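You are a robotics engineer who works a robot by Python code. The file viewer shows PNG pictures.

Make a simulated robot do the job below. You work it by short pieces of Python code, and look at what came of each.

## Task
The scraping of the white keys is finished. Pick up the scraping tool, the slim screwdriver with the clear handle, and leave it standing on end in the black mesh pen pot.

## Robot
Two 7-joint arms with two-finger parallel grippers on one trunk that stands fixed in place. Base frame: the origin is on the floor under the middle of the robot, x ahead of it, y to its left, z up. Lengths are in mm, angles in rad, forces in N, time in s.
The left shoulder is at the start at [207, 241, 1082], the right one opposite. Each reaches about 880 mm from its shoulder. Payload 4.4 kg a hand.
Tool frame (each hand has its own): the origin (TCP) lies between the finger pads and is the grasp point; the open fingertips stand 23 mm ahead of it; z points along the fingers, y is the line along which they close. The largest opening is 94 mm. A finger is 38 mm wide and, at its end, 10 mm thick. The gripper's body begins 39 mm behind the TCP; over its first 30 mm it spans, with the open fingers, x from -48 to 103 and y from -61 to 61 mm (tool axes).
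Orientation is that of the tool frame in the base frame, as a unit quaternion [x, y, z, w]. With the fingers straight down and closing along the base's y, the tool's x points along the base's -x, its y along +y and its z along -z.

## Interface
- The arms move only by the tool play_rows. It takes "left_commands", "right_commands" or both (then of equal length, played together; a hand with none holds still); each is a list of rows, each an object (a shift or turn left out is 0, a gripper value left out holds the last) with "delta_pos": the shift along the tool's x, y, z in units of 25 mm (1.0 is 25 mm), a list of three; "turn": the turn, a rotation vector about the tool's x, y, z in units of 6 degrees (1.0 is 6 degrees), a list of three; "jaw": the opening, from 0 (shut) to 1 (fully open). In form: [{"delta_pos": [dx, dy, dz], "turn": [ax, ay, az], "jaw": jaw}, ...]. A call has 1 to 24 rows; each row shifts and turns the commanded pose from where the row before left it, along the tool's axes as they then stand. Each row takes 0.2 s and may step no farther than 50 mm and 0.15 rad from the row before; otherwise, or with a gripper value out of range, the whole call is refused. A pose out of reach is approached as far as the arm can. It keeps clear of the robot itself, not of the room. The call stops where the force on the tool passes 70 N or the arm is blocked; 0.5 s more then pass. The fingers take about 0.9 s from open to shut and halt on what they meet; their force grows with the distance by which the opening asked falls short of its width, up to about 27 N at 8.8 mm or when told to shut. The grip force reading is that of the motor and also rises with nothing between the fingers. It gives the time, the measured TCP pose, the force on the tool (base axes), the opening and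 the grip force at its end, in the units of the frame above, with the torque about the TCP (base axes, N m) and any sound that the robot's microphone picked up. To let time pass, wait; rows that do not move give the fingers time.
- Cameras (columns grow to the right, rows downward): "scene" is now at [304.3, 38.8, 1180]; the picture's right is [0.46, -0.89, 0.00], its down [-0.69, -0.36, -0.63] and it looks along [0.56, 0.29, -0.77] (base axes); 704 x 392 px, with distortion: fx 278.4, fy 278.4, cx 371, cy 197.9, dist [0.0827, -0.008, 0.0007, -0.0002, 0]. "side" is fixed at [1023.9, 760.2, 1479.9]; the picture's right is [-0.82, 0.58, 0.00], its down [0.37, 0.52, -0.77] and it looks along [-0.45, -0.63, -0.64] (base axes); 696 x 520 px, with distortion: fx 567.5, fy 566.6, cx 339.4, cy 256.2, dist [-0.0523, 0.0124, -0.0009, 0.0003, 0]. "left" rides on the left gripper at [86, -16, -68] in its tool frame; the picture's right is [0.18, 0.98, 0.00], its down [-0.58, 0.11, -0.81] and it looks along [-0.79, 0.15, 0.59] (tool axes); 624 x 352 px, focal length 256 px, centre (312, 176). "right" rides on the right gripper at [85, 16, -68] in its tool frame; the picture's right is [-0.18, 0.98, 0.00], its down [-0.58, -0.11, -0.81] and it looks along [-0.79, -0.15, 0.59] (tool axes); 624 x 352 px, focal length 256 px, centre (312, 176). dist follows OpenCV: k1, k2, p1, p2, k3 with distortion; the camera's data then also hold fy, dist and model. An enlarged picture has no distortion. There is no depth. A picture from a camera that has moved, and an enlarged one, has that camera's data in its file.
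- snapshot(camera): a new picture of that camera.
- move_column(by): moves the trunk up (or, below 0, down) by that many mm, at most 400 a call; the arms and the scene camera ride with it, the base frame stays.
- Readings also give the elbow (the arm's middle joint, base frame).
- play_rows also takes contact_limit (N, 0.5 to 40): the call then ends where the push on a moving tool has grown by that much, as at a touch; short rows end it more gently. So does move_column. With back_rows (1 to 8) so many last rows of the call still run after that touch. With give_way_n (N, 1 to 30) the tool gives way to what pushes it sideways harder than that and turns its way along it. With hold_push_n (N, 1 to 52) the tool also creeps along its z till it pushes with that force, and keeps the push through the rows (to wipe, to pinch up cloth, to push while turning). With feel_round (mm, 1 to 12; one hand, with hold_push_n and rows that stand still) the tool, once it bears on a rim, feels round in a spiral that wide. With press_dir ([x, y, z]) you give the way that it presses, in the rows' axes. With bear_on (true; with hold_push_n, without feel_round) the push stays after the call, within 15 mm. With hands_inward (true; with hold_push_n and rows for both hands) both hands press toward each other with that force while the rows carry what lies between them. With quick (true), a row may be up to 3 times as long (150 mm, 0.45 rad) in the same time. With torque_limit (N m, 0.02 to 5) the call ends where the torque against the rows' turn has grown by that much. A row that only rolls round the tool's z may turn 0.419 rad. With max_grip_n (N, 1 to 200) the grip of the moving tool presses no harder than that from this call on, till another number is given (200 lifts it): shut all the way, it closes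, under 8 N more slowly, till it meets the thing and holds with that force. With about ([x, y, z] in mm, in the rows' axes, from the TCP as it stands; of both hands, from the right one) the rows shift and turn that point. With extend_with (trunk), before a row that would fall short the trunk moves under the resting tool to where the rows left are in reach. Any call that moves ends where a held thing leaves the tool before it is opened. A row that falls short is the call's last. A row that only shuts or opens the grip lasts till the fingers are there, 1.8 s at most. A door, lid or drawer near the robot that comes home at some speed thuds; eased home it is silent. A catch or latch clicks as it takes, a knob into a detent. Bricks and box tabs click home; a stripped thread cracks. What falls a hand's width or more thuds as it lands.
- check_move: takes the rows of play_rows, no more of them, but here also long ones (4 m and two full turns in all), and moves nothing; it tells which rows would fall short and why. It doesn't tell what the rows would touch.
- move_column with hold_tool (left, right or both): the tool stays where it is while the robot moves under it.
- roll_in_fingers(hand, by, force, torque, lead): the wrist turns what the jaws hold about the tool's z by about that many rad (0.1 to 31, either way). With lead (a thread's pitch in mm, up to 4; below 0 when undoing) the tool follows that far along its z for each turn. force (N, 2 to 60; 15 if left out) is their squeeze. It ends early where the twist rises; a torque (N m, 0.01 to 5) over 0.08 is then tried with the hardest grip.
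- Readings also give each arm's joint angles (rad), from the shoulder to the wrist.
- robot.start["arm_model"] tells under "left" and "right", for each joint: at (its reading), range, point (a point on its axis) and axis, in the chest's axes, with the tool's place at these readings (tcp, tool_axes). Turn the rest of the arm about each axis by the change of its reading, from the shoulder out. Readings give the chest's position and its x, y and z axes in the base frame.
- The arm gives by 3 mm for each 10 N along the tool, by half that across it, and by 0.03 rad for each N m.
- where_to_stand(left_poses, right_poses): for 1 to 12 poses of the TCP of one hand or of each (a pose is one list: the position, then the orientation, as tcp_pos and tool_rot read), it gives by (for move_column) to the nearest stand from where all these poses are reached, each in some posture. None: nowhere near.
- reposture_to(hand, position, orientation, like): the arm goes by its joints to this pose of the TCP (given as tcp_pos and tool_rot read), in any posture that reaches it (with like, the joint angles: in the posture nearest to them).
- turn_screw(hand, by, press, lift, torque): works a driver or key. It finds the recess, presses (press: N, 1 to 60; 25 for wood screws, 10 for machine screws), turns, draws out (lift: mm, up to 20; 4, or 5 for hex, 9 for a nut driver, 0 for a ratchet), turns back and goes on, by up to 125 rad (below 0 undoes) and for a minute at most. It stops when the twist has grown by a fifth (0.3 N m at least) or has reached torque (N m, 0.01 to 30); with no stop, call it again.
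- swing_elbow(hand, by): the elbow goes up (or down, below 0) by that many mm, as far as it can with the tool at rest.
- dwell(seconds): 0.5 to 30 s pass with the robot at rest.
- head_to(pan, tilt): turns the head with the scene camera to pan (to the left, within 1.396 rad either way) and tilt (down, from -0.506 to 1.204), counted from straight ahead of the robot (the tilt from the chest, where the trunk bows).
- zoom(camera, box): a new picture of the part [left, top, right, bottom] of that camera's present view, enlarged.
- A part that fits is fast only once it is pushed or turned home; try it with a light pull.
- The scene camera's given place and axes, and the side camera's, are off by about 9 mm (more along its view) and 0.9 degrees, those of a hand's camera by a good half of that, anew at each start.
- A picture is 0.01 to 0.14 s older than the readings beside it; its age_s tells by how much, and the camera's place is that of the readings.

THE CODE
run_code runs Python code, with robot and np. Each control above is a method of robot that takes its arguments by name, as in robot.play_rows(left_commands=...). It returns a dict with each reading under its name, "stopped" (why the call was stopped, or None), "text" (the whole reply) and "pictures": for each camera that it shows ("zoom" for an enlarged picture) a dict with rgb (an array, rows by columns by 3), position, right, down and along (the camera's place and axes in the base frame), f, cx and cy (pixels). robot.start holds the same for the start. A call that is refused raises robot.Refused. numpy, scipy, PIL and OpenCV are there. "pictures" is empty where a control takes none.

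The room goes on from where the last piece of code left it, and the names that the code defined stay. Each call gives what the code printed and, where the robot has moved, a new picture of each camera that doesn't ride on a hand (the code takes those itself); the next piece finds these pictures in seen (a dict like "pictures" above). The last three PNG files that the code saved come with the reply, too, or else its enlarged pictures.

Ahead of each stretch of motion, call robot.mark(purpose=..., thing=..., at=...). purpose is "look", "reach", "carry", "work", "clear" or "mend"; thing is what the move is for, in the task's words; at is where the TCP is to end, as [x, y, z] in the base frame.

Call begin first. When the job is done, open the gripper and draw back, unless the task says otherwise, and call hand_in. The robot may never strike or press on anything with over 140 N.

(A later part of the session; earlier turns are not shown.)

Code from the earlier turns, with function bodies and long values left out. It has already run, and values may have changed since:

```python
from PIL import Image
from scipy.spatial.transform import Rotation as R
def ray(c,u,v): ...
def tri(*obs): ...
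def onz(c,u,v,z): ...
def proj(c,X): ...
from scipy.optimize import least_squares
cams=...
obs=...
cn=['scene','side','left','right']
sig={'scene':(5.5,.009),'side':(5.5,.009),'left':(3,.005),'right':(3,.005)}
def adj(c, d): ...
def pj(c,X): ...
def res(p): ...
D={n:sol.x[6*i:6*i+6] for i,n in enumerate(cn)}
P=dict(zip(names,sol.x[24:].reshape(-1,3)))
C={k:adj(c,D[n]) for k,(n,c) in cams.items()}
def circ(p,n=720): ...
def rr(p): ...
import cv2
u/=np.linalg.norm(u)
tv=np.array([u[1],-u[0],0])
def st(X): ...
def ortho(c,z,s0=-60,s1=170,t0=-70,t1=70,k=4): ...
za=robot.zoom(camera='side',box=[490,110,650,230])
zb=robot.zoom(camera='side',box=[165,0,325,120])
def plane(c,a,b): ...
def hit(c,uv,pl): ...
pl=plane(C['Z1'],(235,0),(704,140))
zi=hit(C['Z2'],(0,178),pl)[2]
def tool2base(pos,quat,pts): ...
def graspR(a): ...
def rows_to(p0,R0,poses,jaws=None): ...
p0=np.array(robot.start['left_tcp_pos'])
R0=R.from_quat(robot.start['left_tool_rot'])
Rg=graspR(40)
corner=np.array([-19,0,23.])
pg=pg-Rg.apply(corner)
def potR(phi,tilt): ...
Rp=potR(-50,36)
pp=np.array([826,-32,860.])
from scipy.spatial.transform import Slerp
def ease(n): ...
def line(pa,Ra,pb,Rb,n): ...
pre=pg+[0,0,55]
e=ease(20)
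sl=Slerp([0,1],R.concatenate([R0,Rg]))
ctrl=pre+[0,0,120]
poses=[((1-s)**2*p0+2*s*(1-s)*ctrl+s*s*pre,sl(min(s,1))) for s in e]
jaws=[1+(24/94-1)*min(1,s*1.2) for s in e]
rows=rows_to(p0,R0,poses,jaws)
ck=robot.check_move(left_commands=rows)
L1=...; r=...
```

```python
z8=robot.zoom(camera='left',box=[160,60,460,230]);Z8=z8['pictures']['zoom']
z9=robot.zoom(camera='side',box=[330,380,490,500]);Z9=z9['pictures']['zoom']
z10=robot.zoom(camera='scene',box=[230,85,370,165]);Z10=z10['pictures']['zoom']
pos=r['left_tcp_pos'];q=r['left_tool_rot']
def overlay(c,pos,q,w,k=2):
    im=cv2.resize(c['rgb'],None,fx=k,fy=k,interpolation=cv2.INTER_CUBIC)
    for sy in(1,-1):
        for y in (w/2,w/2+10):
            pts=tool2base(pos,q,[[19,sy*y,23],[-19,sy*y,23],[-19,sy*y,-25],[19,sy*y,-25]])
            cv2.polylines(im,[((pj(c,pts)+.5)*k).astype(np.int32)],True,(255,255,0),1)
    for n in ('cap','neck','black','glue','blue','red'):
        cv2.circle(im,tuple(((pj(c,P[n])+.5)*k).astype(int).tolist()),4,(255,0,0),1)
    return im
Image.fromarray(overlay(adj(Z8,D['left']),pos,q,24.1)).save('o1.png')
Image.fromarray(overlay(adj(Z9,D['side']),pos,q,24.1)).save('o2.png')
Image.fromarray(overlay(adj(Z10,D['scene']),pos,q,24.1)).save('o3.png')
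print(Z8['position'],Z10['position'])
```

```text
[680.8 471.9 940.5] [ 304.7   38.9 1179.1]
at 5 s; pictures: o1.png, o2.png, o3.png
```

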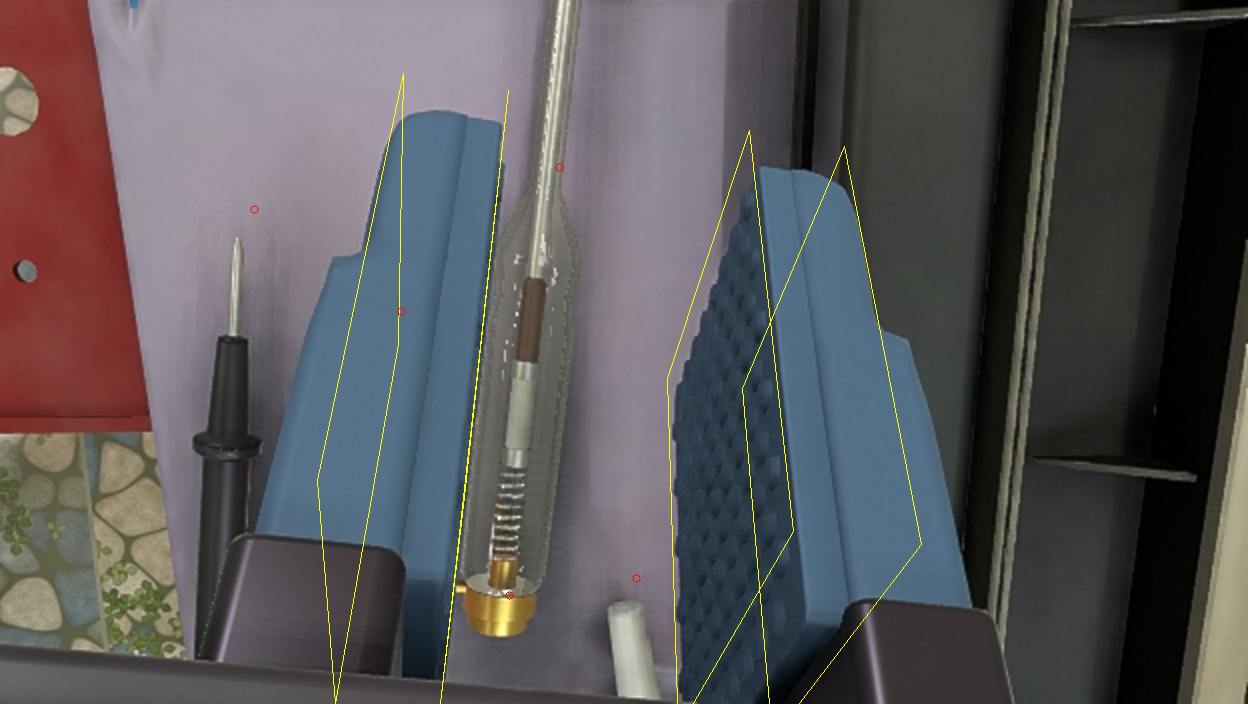

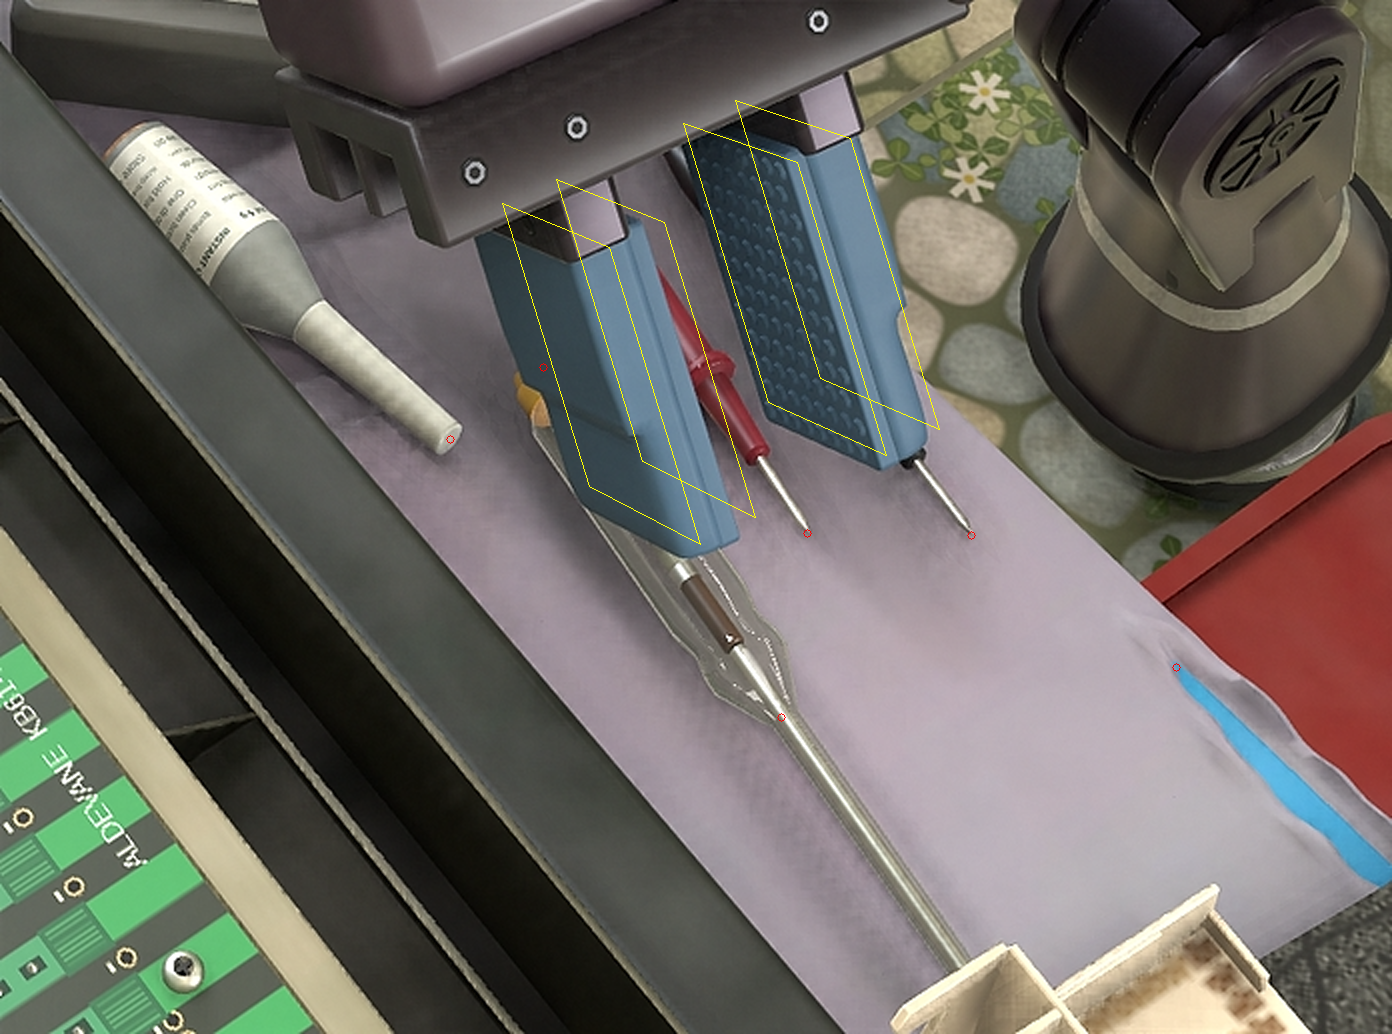

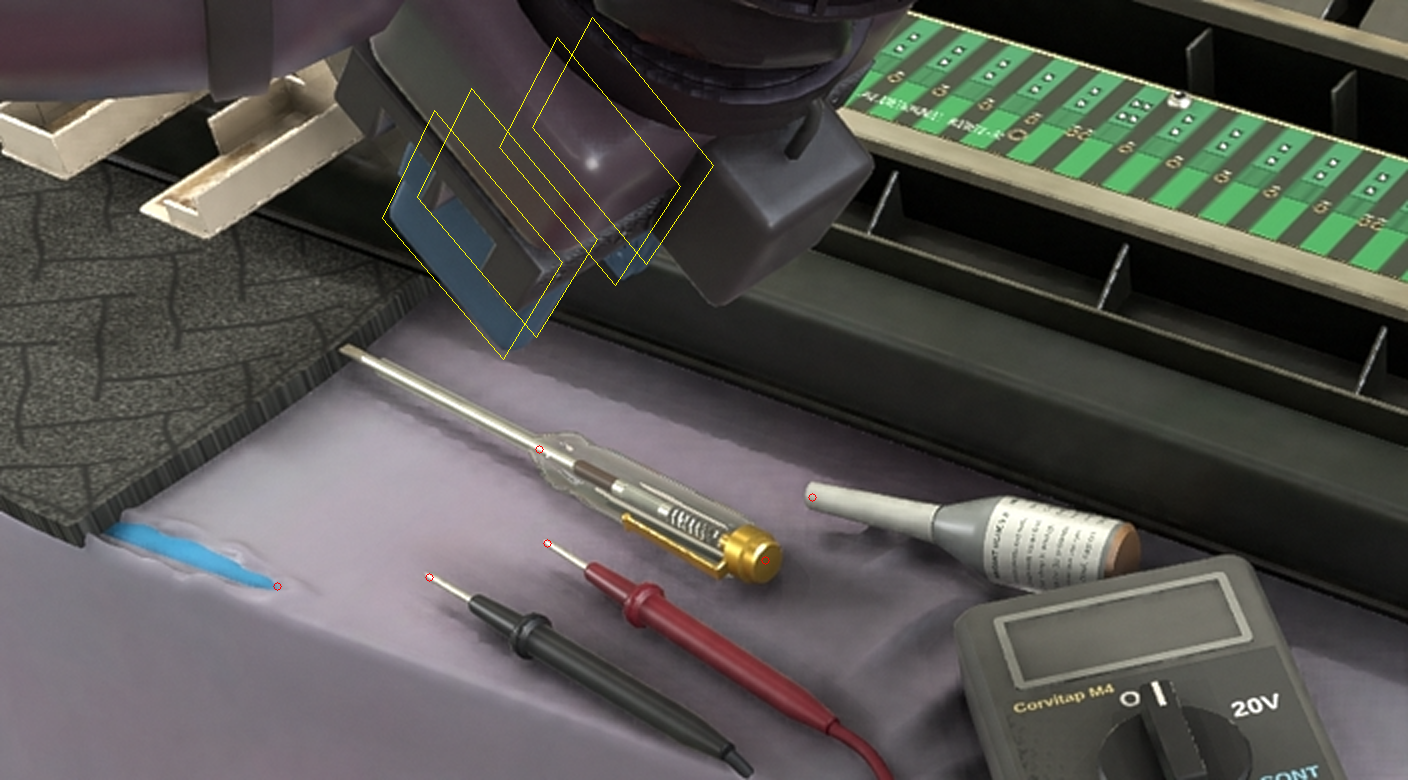

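```python
cams.update({'Z8':('left',Z8),'Z9':('side',Z9),'L1':('left',L1),'ZA':('side',za['pictures']['zoom']),'Z10':('scene',Z10)})
h2=lambda a,b:(a/2-.25,b/2-.25)
obs['black']['Z8']=h2(238,238);obs['neck']['Z8']=h2(549,190);obs['cap']['Z8']=h2(498,623);obs['glue']['Z8']=h2(625,607);obs['blue']['Z8']=h2(134,8)
obs['bnose']=dict(Z8=h2(233,340),Z1=(238,230),Z2=(457,229),Z5=(319,127))
obs['brown']=dict(Z8=h2(535,280),Z1=(290,164),Z2=(366,321),Z5=(323,238))
names=list(obs)
X0=np.array([tri(*[(cams[k][1],*uv) for k,uv in obs[n].items()])[0] for n in names])
T1=(np.array(r['left_tcp_pos']),R.from_quat(r['left_tool_rot']));T0=(p0,R0)
def hobs(g):
    a,b,c,d,fx,fz=g
    return [('L1',T1,[c,-b,d],h2(245,507),.5),('L1',T1,[c,-a,d],h2(432,518),.5),('L1',T1,[c,a,d],h2(816,543),.5),('L1',T1,[c,b,d],h2(950,551),.5),
     ('Z9',T1,[c,b,d],h2(474,173),2),('Z9',T1,[c,a,d],h2(577,127),2),('Z9',T1,[c,-a,d],h2(818,20),2),
     ('ZA',T0,[-c,b,d],(393,196),4),('ZA',T0,[-c,a,d],(335,168),4),('ZA',T0,[-c,-b,d],(150,80),4),
     ('Z8',T1,[fx,-12.05,fz],h2(501,122),1.5),('Z8',T1,[fx,12.05,fz],h2(760,167),1.5),
     ('Z9',T1,[fx,12.05,fz],h2(740,542),2.5),('Z9',T1,[fx,-12.05,fz],h2(882,470),2.5)]
def res2(p,show=False):
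    Dd={n:p[6*i:6*i+6] for i,n in enumerate(cn)};g=p[24:30];X=p[30:].reshape(-1,3);r_=[]
    for n in cn: r_+=list(Dd[n][:3]/sig[n][0])+list(Dd[n][3:]/sig[n][1])
    Cc={k:adj(c,Dd[n]) for k,(n,c) in cams.items()}
    for n,x in zip(names,X):
        for k,uv in obs[n].items():
            e_=pj(Cc[k],x)-uv;r_+=list(e_/1.5)
            if show and np.abs(e_).max()>2.5:print(n,k,e_.round(1))
    for k,T,x,uv,s_ in hobs(g):
        e_=pj(Cc[k],T[0]+T[1].apply(x))-uv;r_+=list(e_/s_)
        if show:print(k,np.round(x,1),e_.round(1))
    r_+=[(g[4]-18)/1.0,(g[5]-22.5)/1.0]
    return np.array(r_)
sol=least_squares(res2,np.r_[np.concatenate([D[n] for n in cn]),[18,36,22,-46,18,22.5],X0.ravel()],x_scale='jac')
res2(sol.x,True)
D2={n:sol.x[6*i:6*i+6] for i,n in enumerate(cn)};P2=dict(zip(names,sol.x[30:].reshape(-1,3)));print('g',sol.x[24:30].round(1))
sd=np.sqrt(np.diag(np.linalg.inv(sol.jac.T@sol.jac)))[30:].reshape(-1,3)
for n in cn:print(n,D2[n][:3].round(1),np.degrees(D2[n][3:]).round(2))
for n,s_ in zip(names,sd):print(n,P2[n].round(1),s_.round(1),st(P2[n]))
print('corner now',st(T1[0]+T1[1].apply(corner)))
```

```text
neck Z5 [3.7 0.3]
pcb Z7 [-0.4  2.7]
L1 [ 25.5 -39.3 -48. ] [0. 0.]
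L1 [ 25.5 -21.6 -48. ] [-0.   0.3]
L1 [ 25.5  21.6 -48. ] [-0.  -0.3]
L1 [ 25.5  39.3 -48. ] [ 0.1 -0.1]
Z9 [ 25.5  39.3 -48. ] [0.4 0.3]
Z9 [ 25.5  21.6 -48. ] [0.1 0.9]
Z9 [ 25.5 -21.6 -48. ] [0.6 1.4]
ZA [-25.5  39.3 -48. ] [ 0.7 -0.8]
ZA [-25.5  21.6 -48. ] [ 0.8 -0.3]
ZA [-25.5 -39.3 -48. ] [1.8 0.5]
Z8 [ 18.4 -12.   22. ] [3.9 0.6]
Z8 [18.4 12.  22. ] [-4.1 -1.7]
Z9 [18.4 12.  22. ] [ 2.4 -4.5]
Z9 [ 18.4 -12.   22. ] [-2.5 -0.2]
g [ 21.6  39.3  25.5 -48.   18.4  22. ]
scene [ 1.   3.3 11. ] [ 0.08 -0.16 -0.3 ]
side [1.2 2.1 7.5] [ 0.25 -0.56  0.05]
left [2.6 0.1 5.1] [-0.2   0.22 -0.35]
right [-3.6 -0.5 -8.1] [ 0.11  0.13 -0.24]
red [665.8 449.4 756. ] [0.5 0.6 1.3] [ 44.9 -25.7 756. ]
black [643.3 465.6 756.3] [0.4 0.5 1.3] [ 57.8 -50.2 756.3]
glue [705.3 401.9 759.3] [0.4 0.6 1.3] [  3.3  20.  759.3]
cap [682.7 399.3 758.1] [0.4 0.6 1.3] [ -2.4  -2.  758.1]
neck [692.3 473.1 756.9] [0.4 0.6 1.3] [ 72.   -2.6 756.9]
tip [701.5 541.5 756.5] [1.4 1.2 2. ] [141.   -3.  756.5]
blackrear [630.1 366.4 749.3] [0.6 0.6 1.4] [-42.3 -49.6 749.3]
blue [629.1 500.6 750.1] [0.4 0.6 1.2] [ 90.6 -69.1 750.1]
bigtip [749.2 113.6 751.7] [1.1 1.1 1.8] [-276.3  103.1  751.7]
bighole [739.9 -46.3 772.8] [1.3 1.5 2. ] [-436.   115.8  772.8]
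s1 [799.9  94.6 750.9] [1.2 1.2 1.8] [-288.1  155.9  750.9]
s2 [805.8  64.6 751.8] [1.2 1.3 1.9] [-317.   165.8  751.8]
s3 [793.5  30.9 751.1] [1.3 1.3 1.9] [-352.1  158.3  751.1]
bigneck [745.3  26.9 756.7] [1.2 1.3 1.9] [-362.7  111.1  756.7]
pcb [900.4  -7.  749.8] [1.5 1.6 2.1] [-375.   269.4  749.8]
bnose [641.  449.6 756.4] [0.4 0.5 1.3] [ 41.7 -50.3 756.4]
brown [690.2 459.2 758. ] [0.4 0.6 1.3] [ 57.9  -2.9 758. ]
corner now [ 48.5   1.8 803.7]
at 5 s; pictures: none, as the robot has not moved
```

```python
tgt=P['cap']+46.5*u-1.3*tv;tgt[2]=751.2;pg2=tgt-Rg.apply(corner);print(pg2)
pa,Ra=T1
poses=[]
for s in ease(8):
    p=pa+(pg2-pa)*np.array([min(1,s*1.8),min(1,s*1.8),s]);poses.append((p,Ra))
robot.mark(purpose='reach',thing='slim screwdriver with the clear handle',at=pg2.round(1).tolist())
r=robot.play_rows(left_commands=rows_to(pa,Ra,poses),contact_limit=5);print(r['text'])
T2=(np.array(r['left_tcp_pos']),R.from_quat(r['left_tool_rot']));print('corner',st(T2[0]+T2[1].apply(corner)))
a=robot.zoom(camera='left',box=[160,60,460,230]);b=robot.zoom(camera='side',box=[330,380,490,500]);c=robot.zoom(camera='scene',box=[230,100,370,180])
```

```text
[690.12734383 447.42591554 781.03198678]
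clock: 7.7
left_tcp_pos: [692.0, 447.0, 781.6]
left_tool_rot: [0.708, 0.617, 0.259, -0.225]
left_force: [0.2, 1.0, 0.2]
left_ft_torque: [0.02, 0.03, -0.01]
left_opening: 24.1
left_grasp_force: 0.0
left_joint angles: [1.314, 1.337, -1.066, 1.756, 0.794, -1.696, -0.895]
left_elbow: [419.3, 548.1, 1016.4]
right_tcp_pos: [641.9, -82.0, 1096.3]
right_tool_rot: [0.0, 1.0, 0.0, 0.0]
right_force: [0.2, -0.1, -0.4]
right_ft_torque: [0.02, 0.03, -0.01]
right_opening: 94.1
right_grasp_force: 0.1
right_joint angles: [1.957, 0.915, -0.796, 1.855, 1.705, -2.012, 1.408]
right_elbow: [561.8, -382.0, 1104.7]
left joints allow a turn about the tool's z of: [2.269, -5.236]
trunk travel left (down, up): [-100.0, 288.0]
chest position: [168.2, 0.7, 1091.5]
chest axes: [[0.8506, 0.0, -0.5258], [0.0, 1.0, 0.0], [0.5258, 0.0, 0.8506]]
head pan, tilt: [0.478, 0.885]
corner [4.640e+01 6.000e-01 7.518e+02]
at 8 s; pictures: scene, side, 023_zoom.png, 024_zoom.png, 025_zoom.png
```

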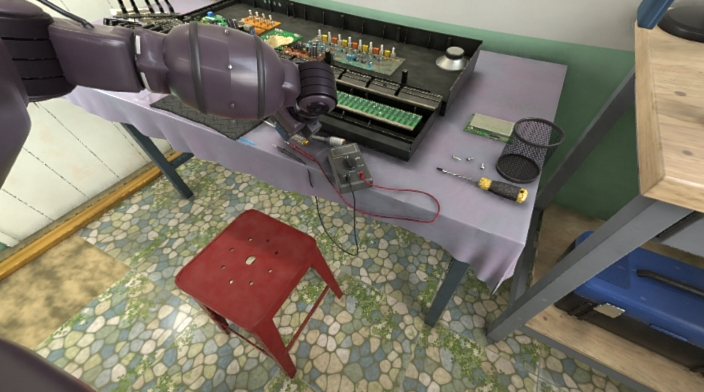

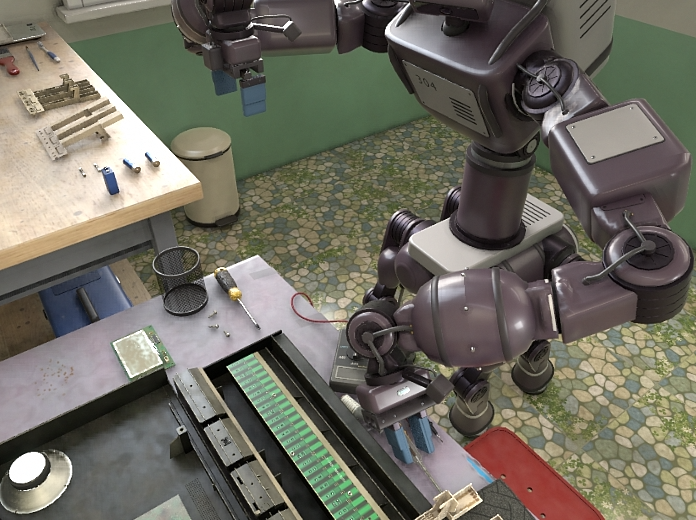

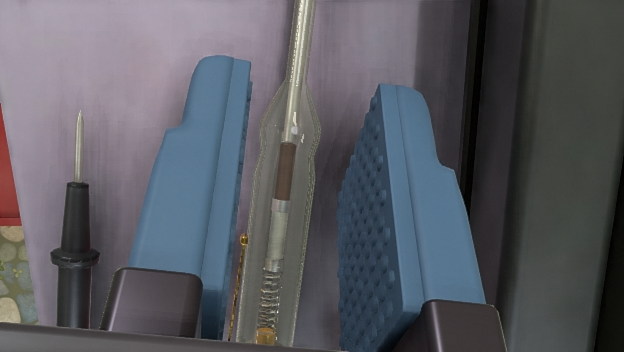

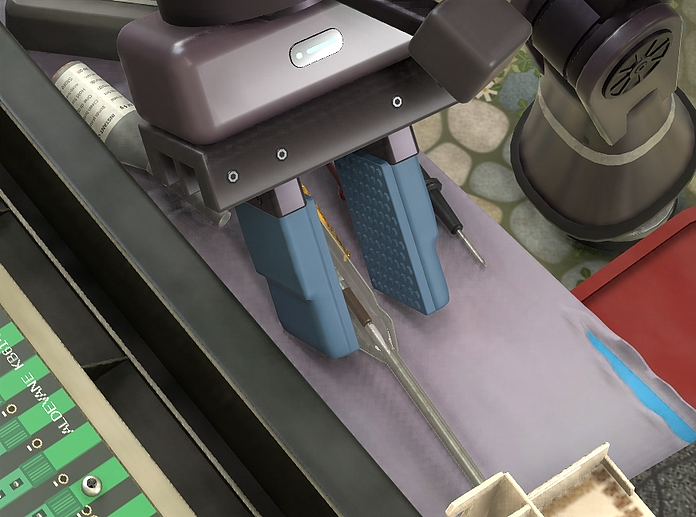

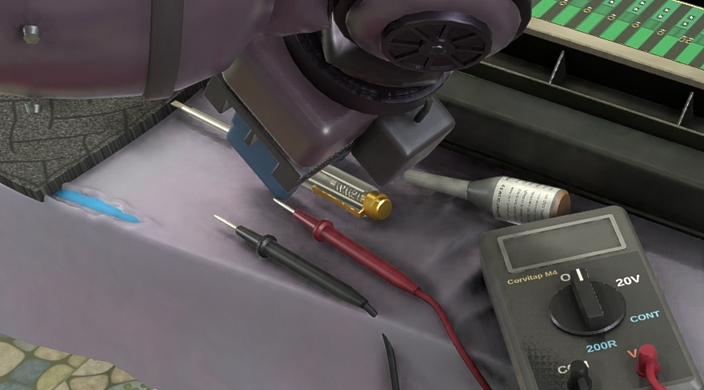

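```python
d=T2[1].inv().apply(-2.2*tv+np.array([0,0,-0.9]))/25
robot.mark(purpose='reach',thing='slim screwdriver with the clear handle',at=(T2[0]-2.2*tv+[0,0,-0.9]).round(1).tolist())
r=robot.play_rows(left_commands=[{'delta_pos':d.tolist(),'jaw':0.18},{'jaw':0.0},{'jaw':0.0}]);print(r['text'])
T3=(np.array(r['left_tcp_pos']),R.from_quat(r['left_tool_rot']));print('corner',st(T3[0]+T3[1].apply(corner)))
a=robot.zoom(camera='left',box=[160,0,460,230]);b=robot.zoom(camera='side',box=[330,380,490,500]);c=robot.zoom(camera='scene',box=[230,100,370,180])
```

```text
clock: 8.8
left_tcp_pos: [689.3, 446.4, 781.7]
left_tool_rot: [0.709, 0.617, 0.259, -0.225]
left_force: [-0.1, -0.4, -0.9]
left_mean force: [0.3, 0.08, 0.16]
left_ft_torque: [-0.01, 0.02, -0.01]
left_opening: 13.7
left_grasp_force: 27.2
left_joint angles: [1.312, 1.34, -1.066, 1.761, 0.796, -1.696, -0.894]
left_elbow: [418.3, 544.0, 1018.8]
right_tcp_pos: [642.0, -82.0, 1096.1]
right_tool_rot: [0.0, 1.0, 0.0, 0.0]
right_force: [0.3, -0.6, 0.4]
right_mean force: [-0.72, 0.14, 0.22]
right_ft_torque: [0.01, -0.01, 0.01]
right_opening: 94.1
right_grasp_force: 0.1
right_joint angles: [1.957, 0.915, -0.796, 1.855, 1.705, -2.012, 1.408]
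right_elbow: [561.8, -382.0, 1104.7]
left joints allow a turn about the tool's z of: [2.269, -5.236]
trunk travel left (down, up): [-100.0, 288.0]
chest position: [168.2, 0.7, 1091.4]
chest axes: [[0.8505, 0.0, -0.5259], [0.0, 1.0, 0.0], [0.5259, 0.0, 0.8505]]
head pan, tilt: [0.478, 0.885]
corner [ 45.4  -2.  751.9]
at 9 s; pictures: scene, side, 028_zoom.png, 029_zoom.png, 030_zoom.png
```

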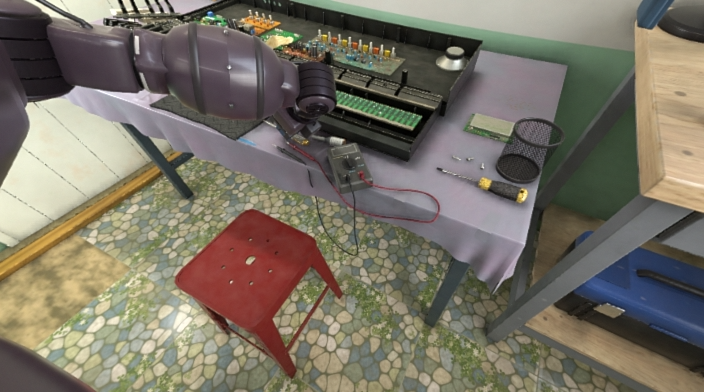

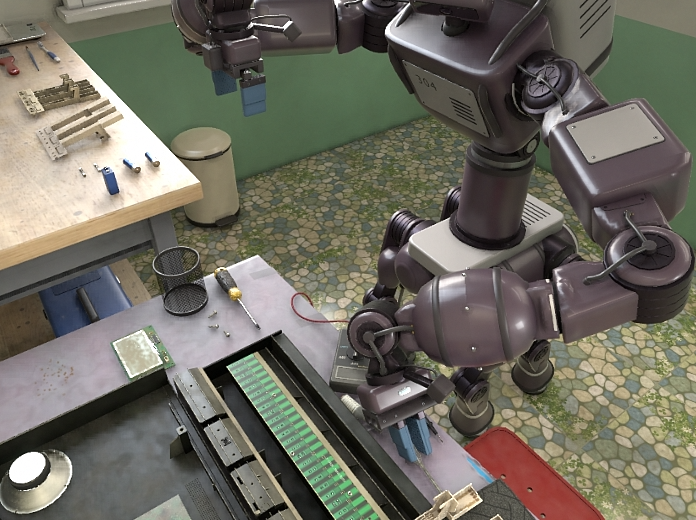

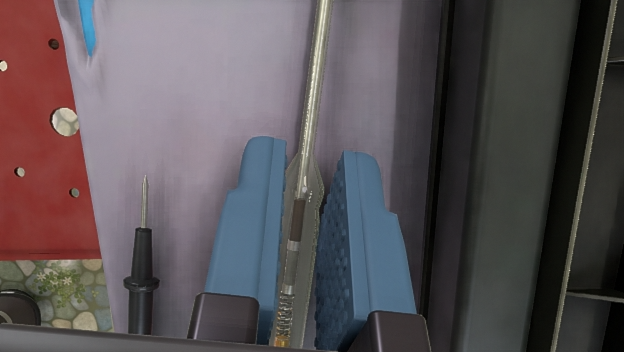

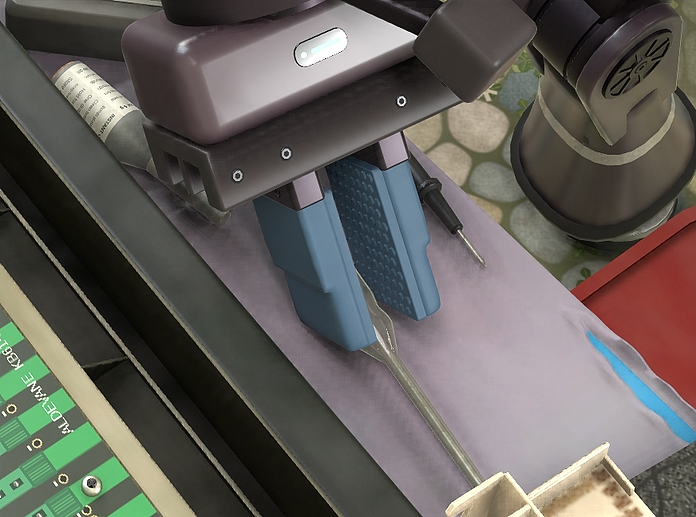

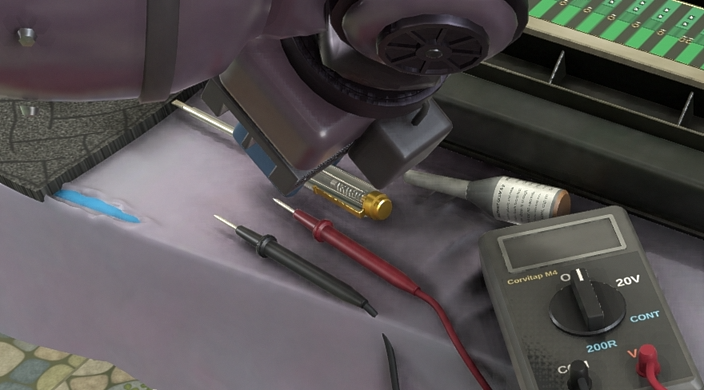

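```python
C={k:adj(c,D2[n]) for k,(n,c) in cams.items()}
s2=least_squares(rr,[824,-32,845,41],diff_step=1e-4);print('rim',s2.x.round(1))
base=tri((C['Z4'],320,243),(C['Z3'],245,298),(C['Z7'],205,186),(C['Z6'],200,182));print('base',base)
pot=np.array([s2.x[0],s2.x[1],0]);rimz=s2.x[2]
cap_t=T3[1].inv().apply(P2['cap']-T3[0]);tip_t=T3[1].inv().apply(P2['tip']+u*1.0-T3[0]);print(cap_t,tip_t)
phi=-60;Rp=potR(phi,38);fw=np.array([np.cos(np.radians(phi)),np.sin(np.radians(phi)),0])
ax=Rp.apply(cap_t-tip_t);ax/=np.linalg.norm(ax);print('axis',ax,np.degrees(np.arccos(ax[2])))
tip_end=pot+6*fw+[0,0,753];p_end=tip_end-Rp.apply(tip_t)
p_over=p_end+[0,0,rimz+18-753];print(p_end,p_over)
pa,Ra=T3
B=[pa,pa+[-2,-10,190],p_over+[-45,150,45],p_over]
n=24;tt=np.arange(1,n+1)/n;e=0.15*tt+0.85*(3*tt**2-2*tt**3)
sl=Slerp([0,1],R.concatenate([Ra,Rp]));poses=[]
for s,t in zip(e,tt):
    p=(1-s)**3*B[0]+3*s*(1-s)**2*B[1]+3*s*s*(1-s)*B[2]+s**3*B[3]
    w=np.clip((t-0.16)/0.80,0,1);w=0.3*w+0.7*(3*w*w-2*w**3);poses.append((p,sl(min(w,1))))
for p,Rr in poses: print(p.round(0),'tip',(p+Rr.apply(tip_t)).round(0),'cap',(p+Rr.apply(cap_t)).round(0),'cam',(p+Rr.apply([103,-16,-55])).round(0))
rows=rows_to(pa,Ra,poses)
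print(max(np.linalg.norm(r_['delta_pos'])*25 for r_ in rows),max(np.linalg.norm(r_['turn'])*np.radians(6) for r_ in rows))
print(robot.check_move(left_commands=rows)['text'])
print(robot.check_move(left_commands=rows_to(pa,Ra,[poses[7],poses[15],poses[-1],(p_end,Rp)]))['text'])
```

```text
rim [823.6 -31.  844.6  40.7]
base (array([822.8, -32.1, 751.5]), [2.2, 1.7, 3.6, 0.9])
[-5.16154394e+01  5.98588994e-03 -1.25628701e+01] [57.8705528  -1.10640764 81.72027678]
axis [ 0.10435356 -0.16534829  0.98069887] 11.275348876644818
[825.17941127 -31.6037684  853.02512681] [825.17941127 -31.6037684  962.59617546]
[689. 446. 788.] tip [702. 542. 762.] cap [683. 399. 764.] cam [679. 491. 896.]
[689. 445. 798.] tip [702. 541. 773.] cap [683. 398. 774.] cam [679. 490. 906.]
[690. 442. 812.] tip [702. 538. 787.] cap [683. 395. 788.] cam [680. 487. 920.]
[691. 437. 828.] tip [703. 533. 803.] cap [684. 390. 805.] cam [681. 482. 937.]
[693. 429. 847.] tip [704. 524. 818.] cap [687. 381. 825.] cam [682. 477. 953.]
[696. 417. 866.] tip [706. 511. 833.] cap [691. 368. 846.] cam [683. 470. 970.]
[700. 401. 885.] tip [708. 493. 847.] cap [697. 351. 868.] cam [685. 459. 986.]
[706. 380. 903.] tip [712. 470. 860.] cap [704. 329. 890.] cam [ 687.  445. 1000.]
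[713. 355. 921.] tip [716. 442. 870.] cap [713. 303. 911.] cam [ 690.  427. 1012.]
[721. 327. 936.] tip [723. 409. 879.] cap [723. 274. 931.] cam [ 695.  404. 1021.]
[730. 294. 949.] tip [730. 371. 885.] cap [734. 241. 949.] cam [ 699.  378. 1026.]
[740. 260. 960.] tip [738. 330. 889.] cap [745. 207. 965.] cam [ 705.  349. 1029.]
[750. 224. 969.] tip [747. 287. 891.] cap [758. 172. 978.] cam [ 710.  318. 1028.]
[761. 187. 975.] tip [757. 243. 891.] cap [770. 137. 989.] cam [ 716.  285. 1024.]
[771. 152. 978.] tip [767. 199. 890.] cap [782. 103. 998.] cam [ 722.  252. 1017.]
[781. 117. 980.] tip [777. 156. 888.] cap [ 794.   72. 1004.] cam [ 728.  219. 1008.]
[790.  86. 980.] tip [787. 116. 884.] cap [ 804.   43. 1008.] cam [733. 187. 998.]
[799.  57. 978.] tip [796.  80. 881.] cap [ 813.   17. 1010.] cam [738. 158. 988.]
[806.  32. 976.] tip [804.  47. 877.] cap [ 821.   -5. 1010.] cam [742. 131. 977.]
[812.  12. 973.] tip [811.  20. 873.] cap [ 828.  -23. 1010.] cam [746. 108. 966.]
[817.  -5. 969.] tip [817.  -3. 869.] cap [ 833.  -37. 1009.] cam [748.  90. 957.]
[821. -18. 966.] tip [822. -20. 866.] cap [ 837.  -48. 1007.] cam [751.  75. 949.]
[824. -27. 964.] tip [825. -31. 864.] cap [ 840.  -55. 1006.] cam [752.  65. 944.]
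[825. -32. 963.] tip [827. -36. 863.] cap [ 842.  -60. 1004.] cam [754.  60. 943.]
38.411507365056735 0.10482761360890376
every row is in reach
every row is in reach
at 9 s; pictures: scene, side
```

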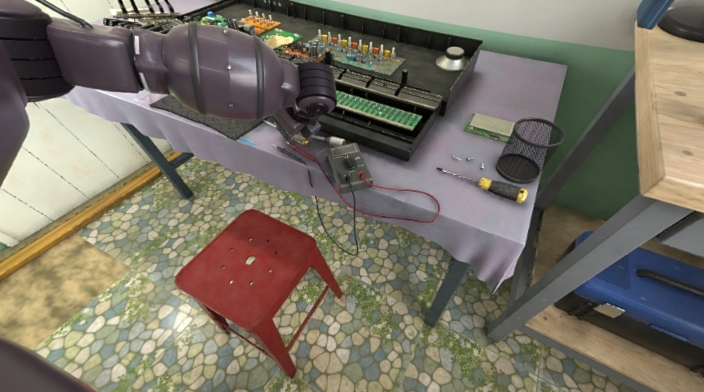

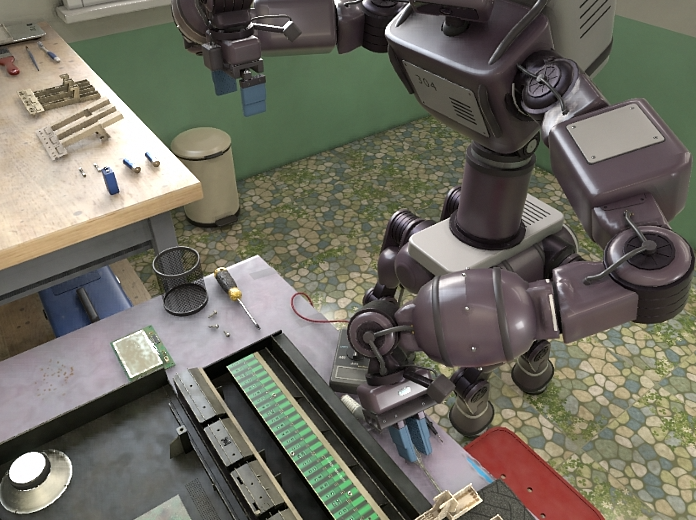

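```python
ka=robot.zoom(camera='side',box=[400,455,490,520])['pictures']['zoom']
kb=robot.zoom(camera='scene',box=[190,60,310,130])['pictures']['zoom']
kc=robot.snapshot(camera='left')['pictures']['left']
def vert(c,name,k=1):
    im=cv2.resize(c['rgb'],None,fx=k,fy=k,interpolation=cv2.INTER_CUBIC)
    for z in range(757,830,10):
        cv2.circle(im,tuple((pj(c,[702,542.5,z])*k).astype(int).tolist()),3,(255,0,0),-1)
    Image.fromarray(im).save(name)
vert(adj(ka,D2['side']),'k1.png');vert(adj(kb,D2['scene']),'k2.png');vert(C['Z5'],'k3.png',2)
```

```text
at 9 s; pictures: k1.png, k2.png, k3.png
```

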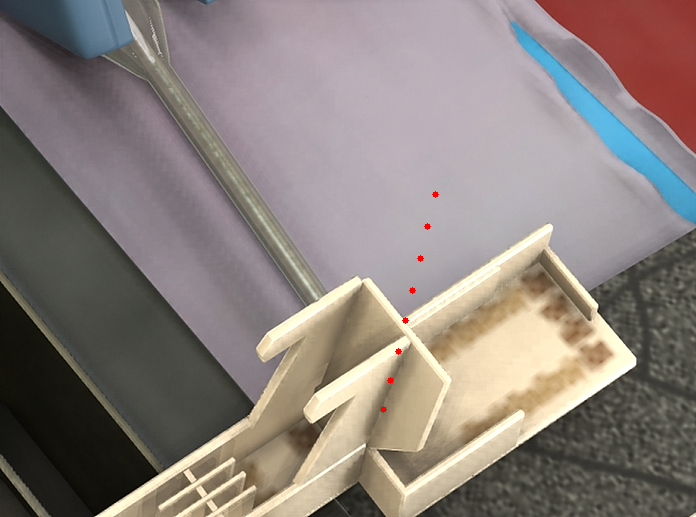

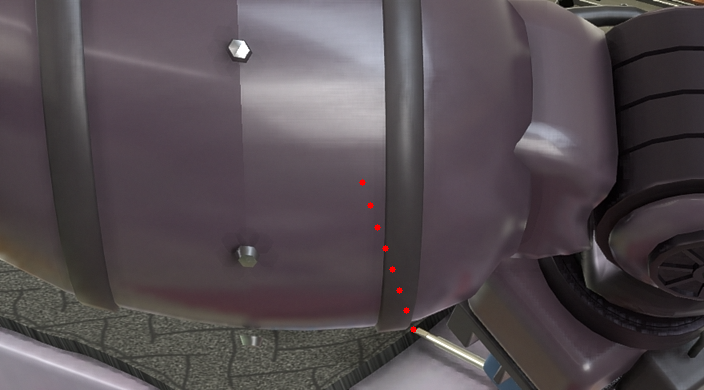

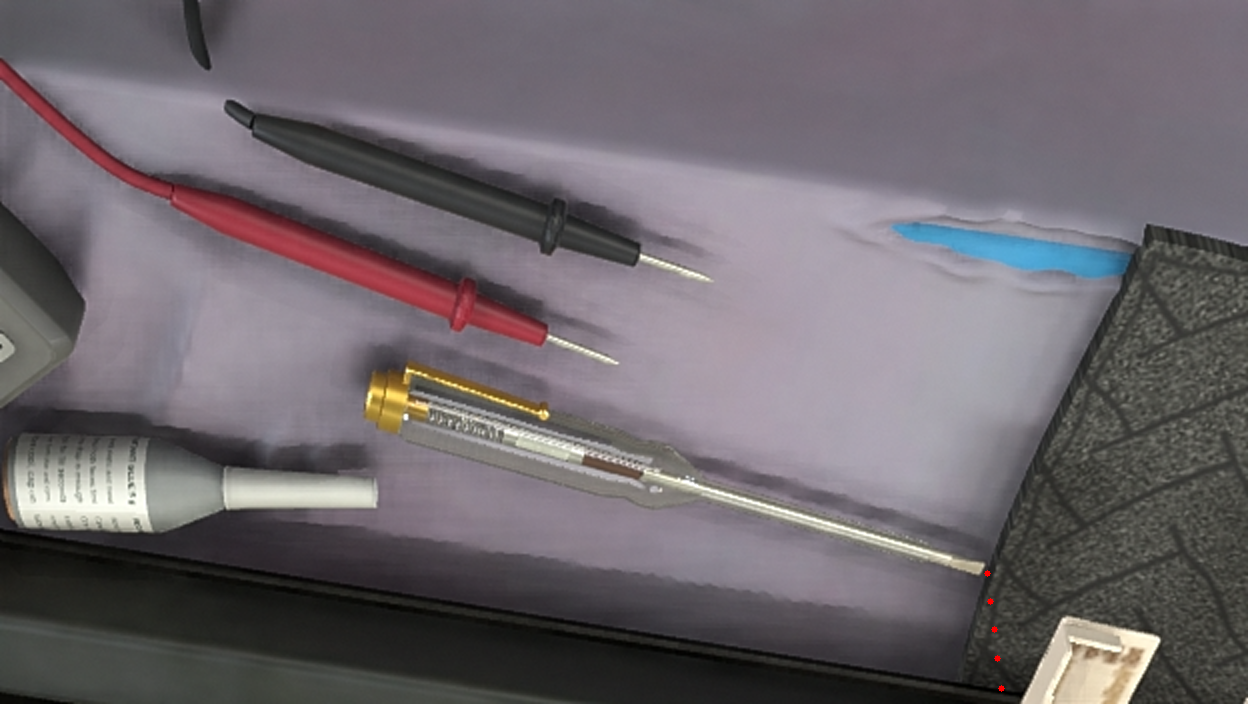

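```python
robot.mark(purpose='carry',thing='slim screwdriver with the clear handle, to the black mesh pen pot',at=p_end.round(1).tolist())
r=robot.play_rows(left_commands=rows);print(r['text'])
T4=(np.array(r['left_tcp_pos']),R.from_quat(r['left_tool_rot']))
def show(T,tag):
    out={}
    for cam,box in (('left',[110,0,510,230]),('side',[100,160,300,330]),('scene',[430,30,660,200])):
        z=robot.zoom(camera=cam,box=box)['pictures']['zoom'];c=adj(z,D2[cam]);out[cam]=c
        im=cv2.resize(c['rgb'],None,fx=2,fy=2,interpolation=cv2.INTER_CUBIC)
        for q in (cap_t,tip_t): cv2.circle(im,tuple(((pj(c,T[0]+T[1].apply(q))+.5)*2).astype(int).tolist()),5,(255,0,0),1)
        for q in circ(s2.x,25): cv2.circle(im,tuple(((pj(c,q)+.5)*2).astype(int).tolist()),2,(0,255,0),-1)
        cv2.circle(im,tuple(((pj(c,tip_end)+.5)*2).astype(int).tolist()),4,(0,255,255),1)
        Image.fromarray(im).save(f'{tag}_{cam}.png')
    return out
V=show(T4,'over')
```

```text
clock: 14.1
left_tcp_pos: [824.5, -28.2, 962.0]
left_tool_rot: [0.472, 0.819, -0.164, 0.282]
left_force: [0.2, -0.4, -1.2]
left_ft_torque: [0.02, -0.02, 0.01]
left_opening: 13.6
left_grasp_force: 26.7
left_joint angles: [1.695, 0.628, -0.733, 1.412, 1.208, -1.258, -0.07]
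left_elbow: [569.5, 314.8, 984.0]
right_tcp_pos: [641.9, -82.0, 1096.3]
right_tool_rot: [0.0, 1.0, 0.0, 0.0]
right_force: [0.4, -0.1, -1.0]
right_ft_torque: [0.0, -0.03, -0.02]
right_opening: 94.1
right_grasp_force: 0.0
right_joint angles: [1.955, 0.915, -0.796, 1.855, 1.705, -2.012, 1.407]
right_elbow: [559.6, -382.6, 1109.0]
left joints allow a turn about the tool's z of: [2.967, -3.665]
trunk travel left (down, up): [-100.0, 288.0]
chest position: [167.9, 0.8, 1091.8]
chest axes: [[0.8512, -0.0001, -0.5248], [0.0, 1.0, -0.0001], [0.5248, 0.0, 0.8512]]
head pan, tilt: [0.478, 0.885]
at 14 s; pictures: scene, side, over_left.png, over_side.png, over_scene.png
```

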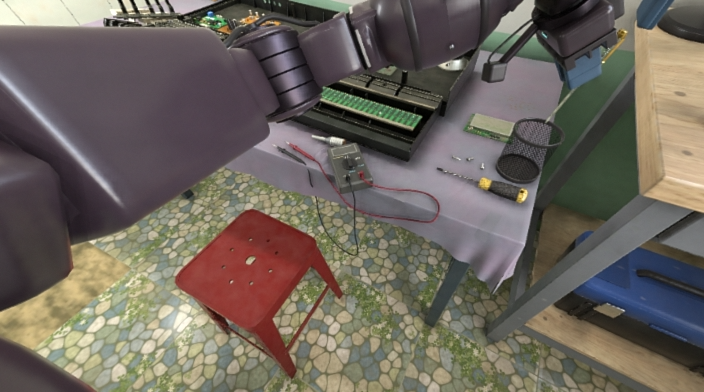

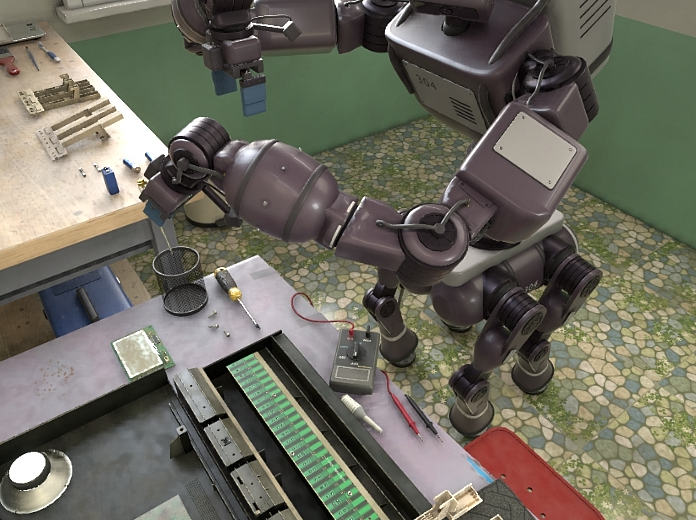

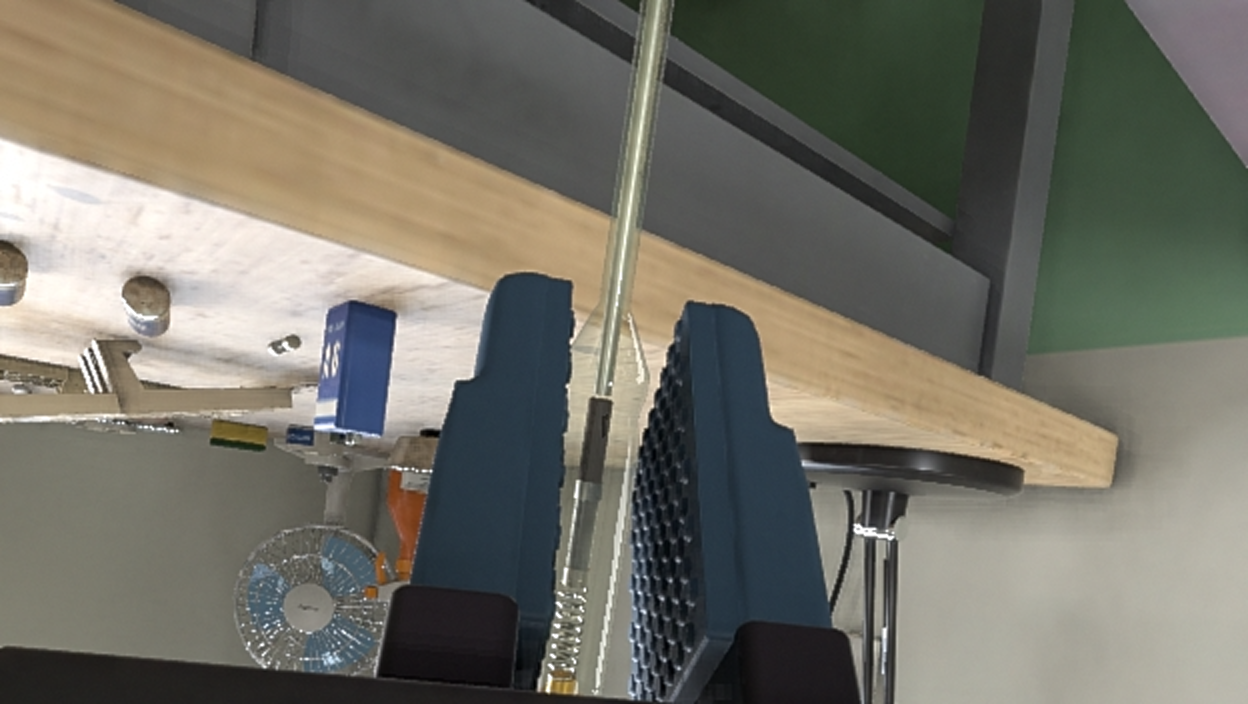

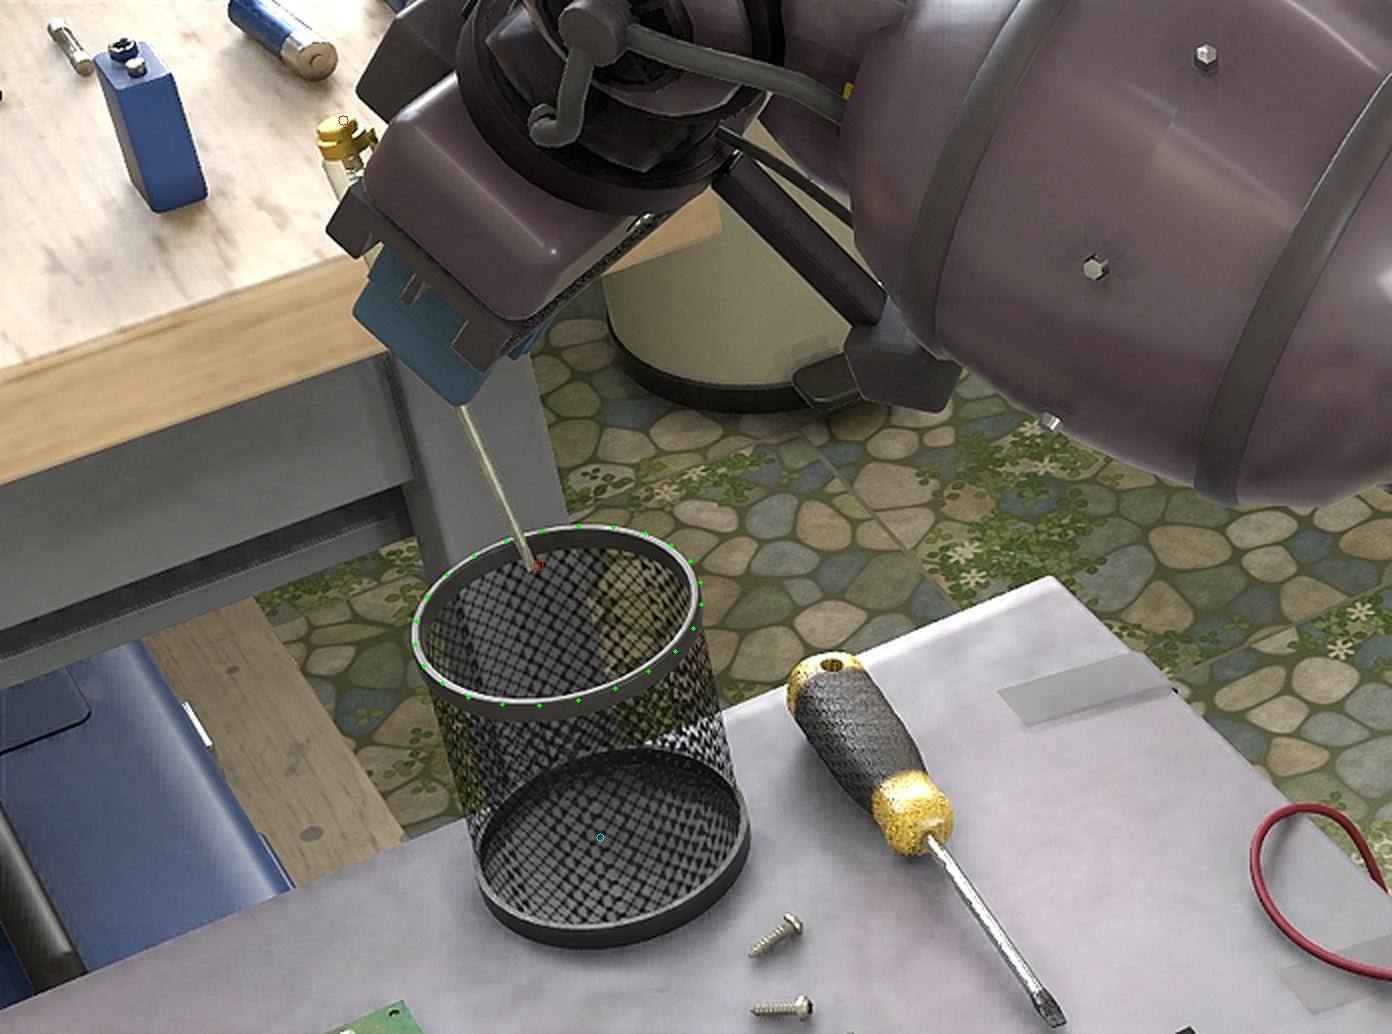

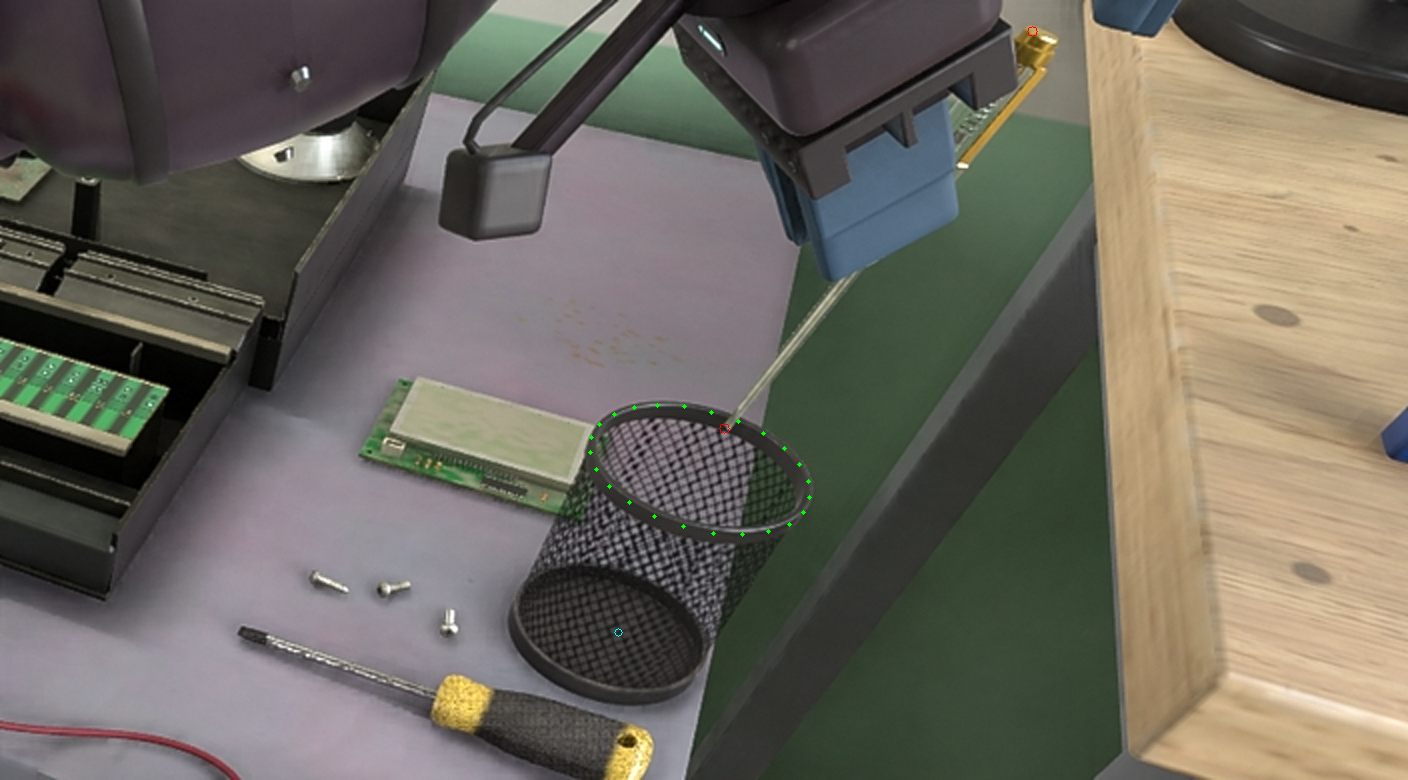

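```python
tipX=tri((V['side'],*h2(531,571)),(V['scene'],*h2(727,430)));capX=tri((V['side'],*h2(338,125)),(V['scene'],*h2(1043,38)))
print(tipX,T4[0]+T4[1].apply(tip_t));print(capX,T4[0]+T4[1].apply(cap_t))
rim2={'side':[(412,635),(425,592),(470,556),(530,531),(590,524),(650,533),(688,560),(700,595),(680,645),(630,682),(560,702),(490,699),(435,677)],
'scene':[(589,440),(605,413),(660,403),(720,411),(775,437),(806,468),(811,495),(795,520),(750,531),(690,522),(635,497),(600,468)]}
def rr2(p):
    o=[]
    for k,pts in rim2.items():
        uv=pj(V[k],circ(p,4000));o+=[np.linalg.norm(uv-h2(*q),axis=1).min() for q in pts]
    return o
s3=least_squares(rr2,s2.x,diff_step=1e-4);print('rim',s3.x.round(1),np.round(s3.fun,1))
print('floor',tri((V['side'],*h2(610,842)),(V['scene'],*h2(608,630))))
ax=capX[0]-tipX[0];print(np.linalg.norm(ax),np.degrees(np.arccos(ax[2]/np.linalg.norm(ax))),ax)
```

```text
(array([827.9, -34.4, 860. ]), [0.3, 0.3]) [825.75953405 -33.07230351 861.98448676]
(array([ 842.2,  -60.1, 1001.4]), [0.7, 0.7]) [ 841.05381591  -56.61040503 1003.72288811]
rim [824.1 -30.7 845.8  40.8] [0.4 0.7 0.5 0.2 0.5 0.1 0.4 0.3 1.3 1.6 0.6 1.  0.7 0.3 1.  0.9 0.3 0.1
 0.5 0.4 1.4 0.3 1.2 2.  1. ]
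floor (array([825.2, -31.7, 753.6]), [0.1, 0.1])
144.4262441525085 11.749728131685433 [ 14.3 -25.7 141.4]
at 14 s; pictures: none, as the robot has not moved
```

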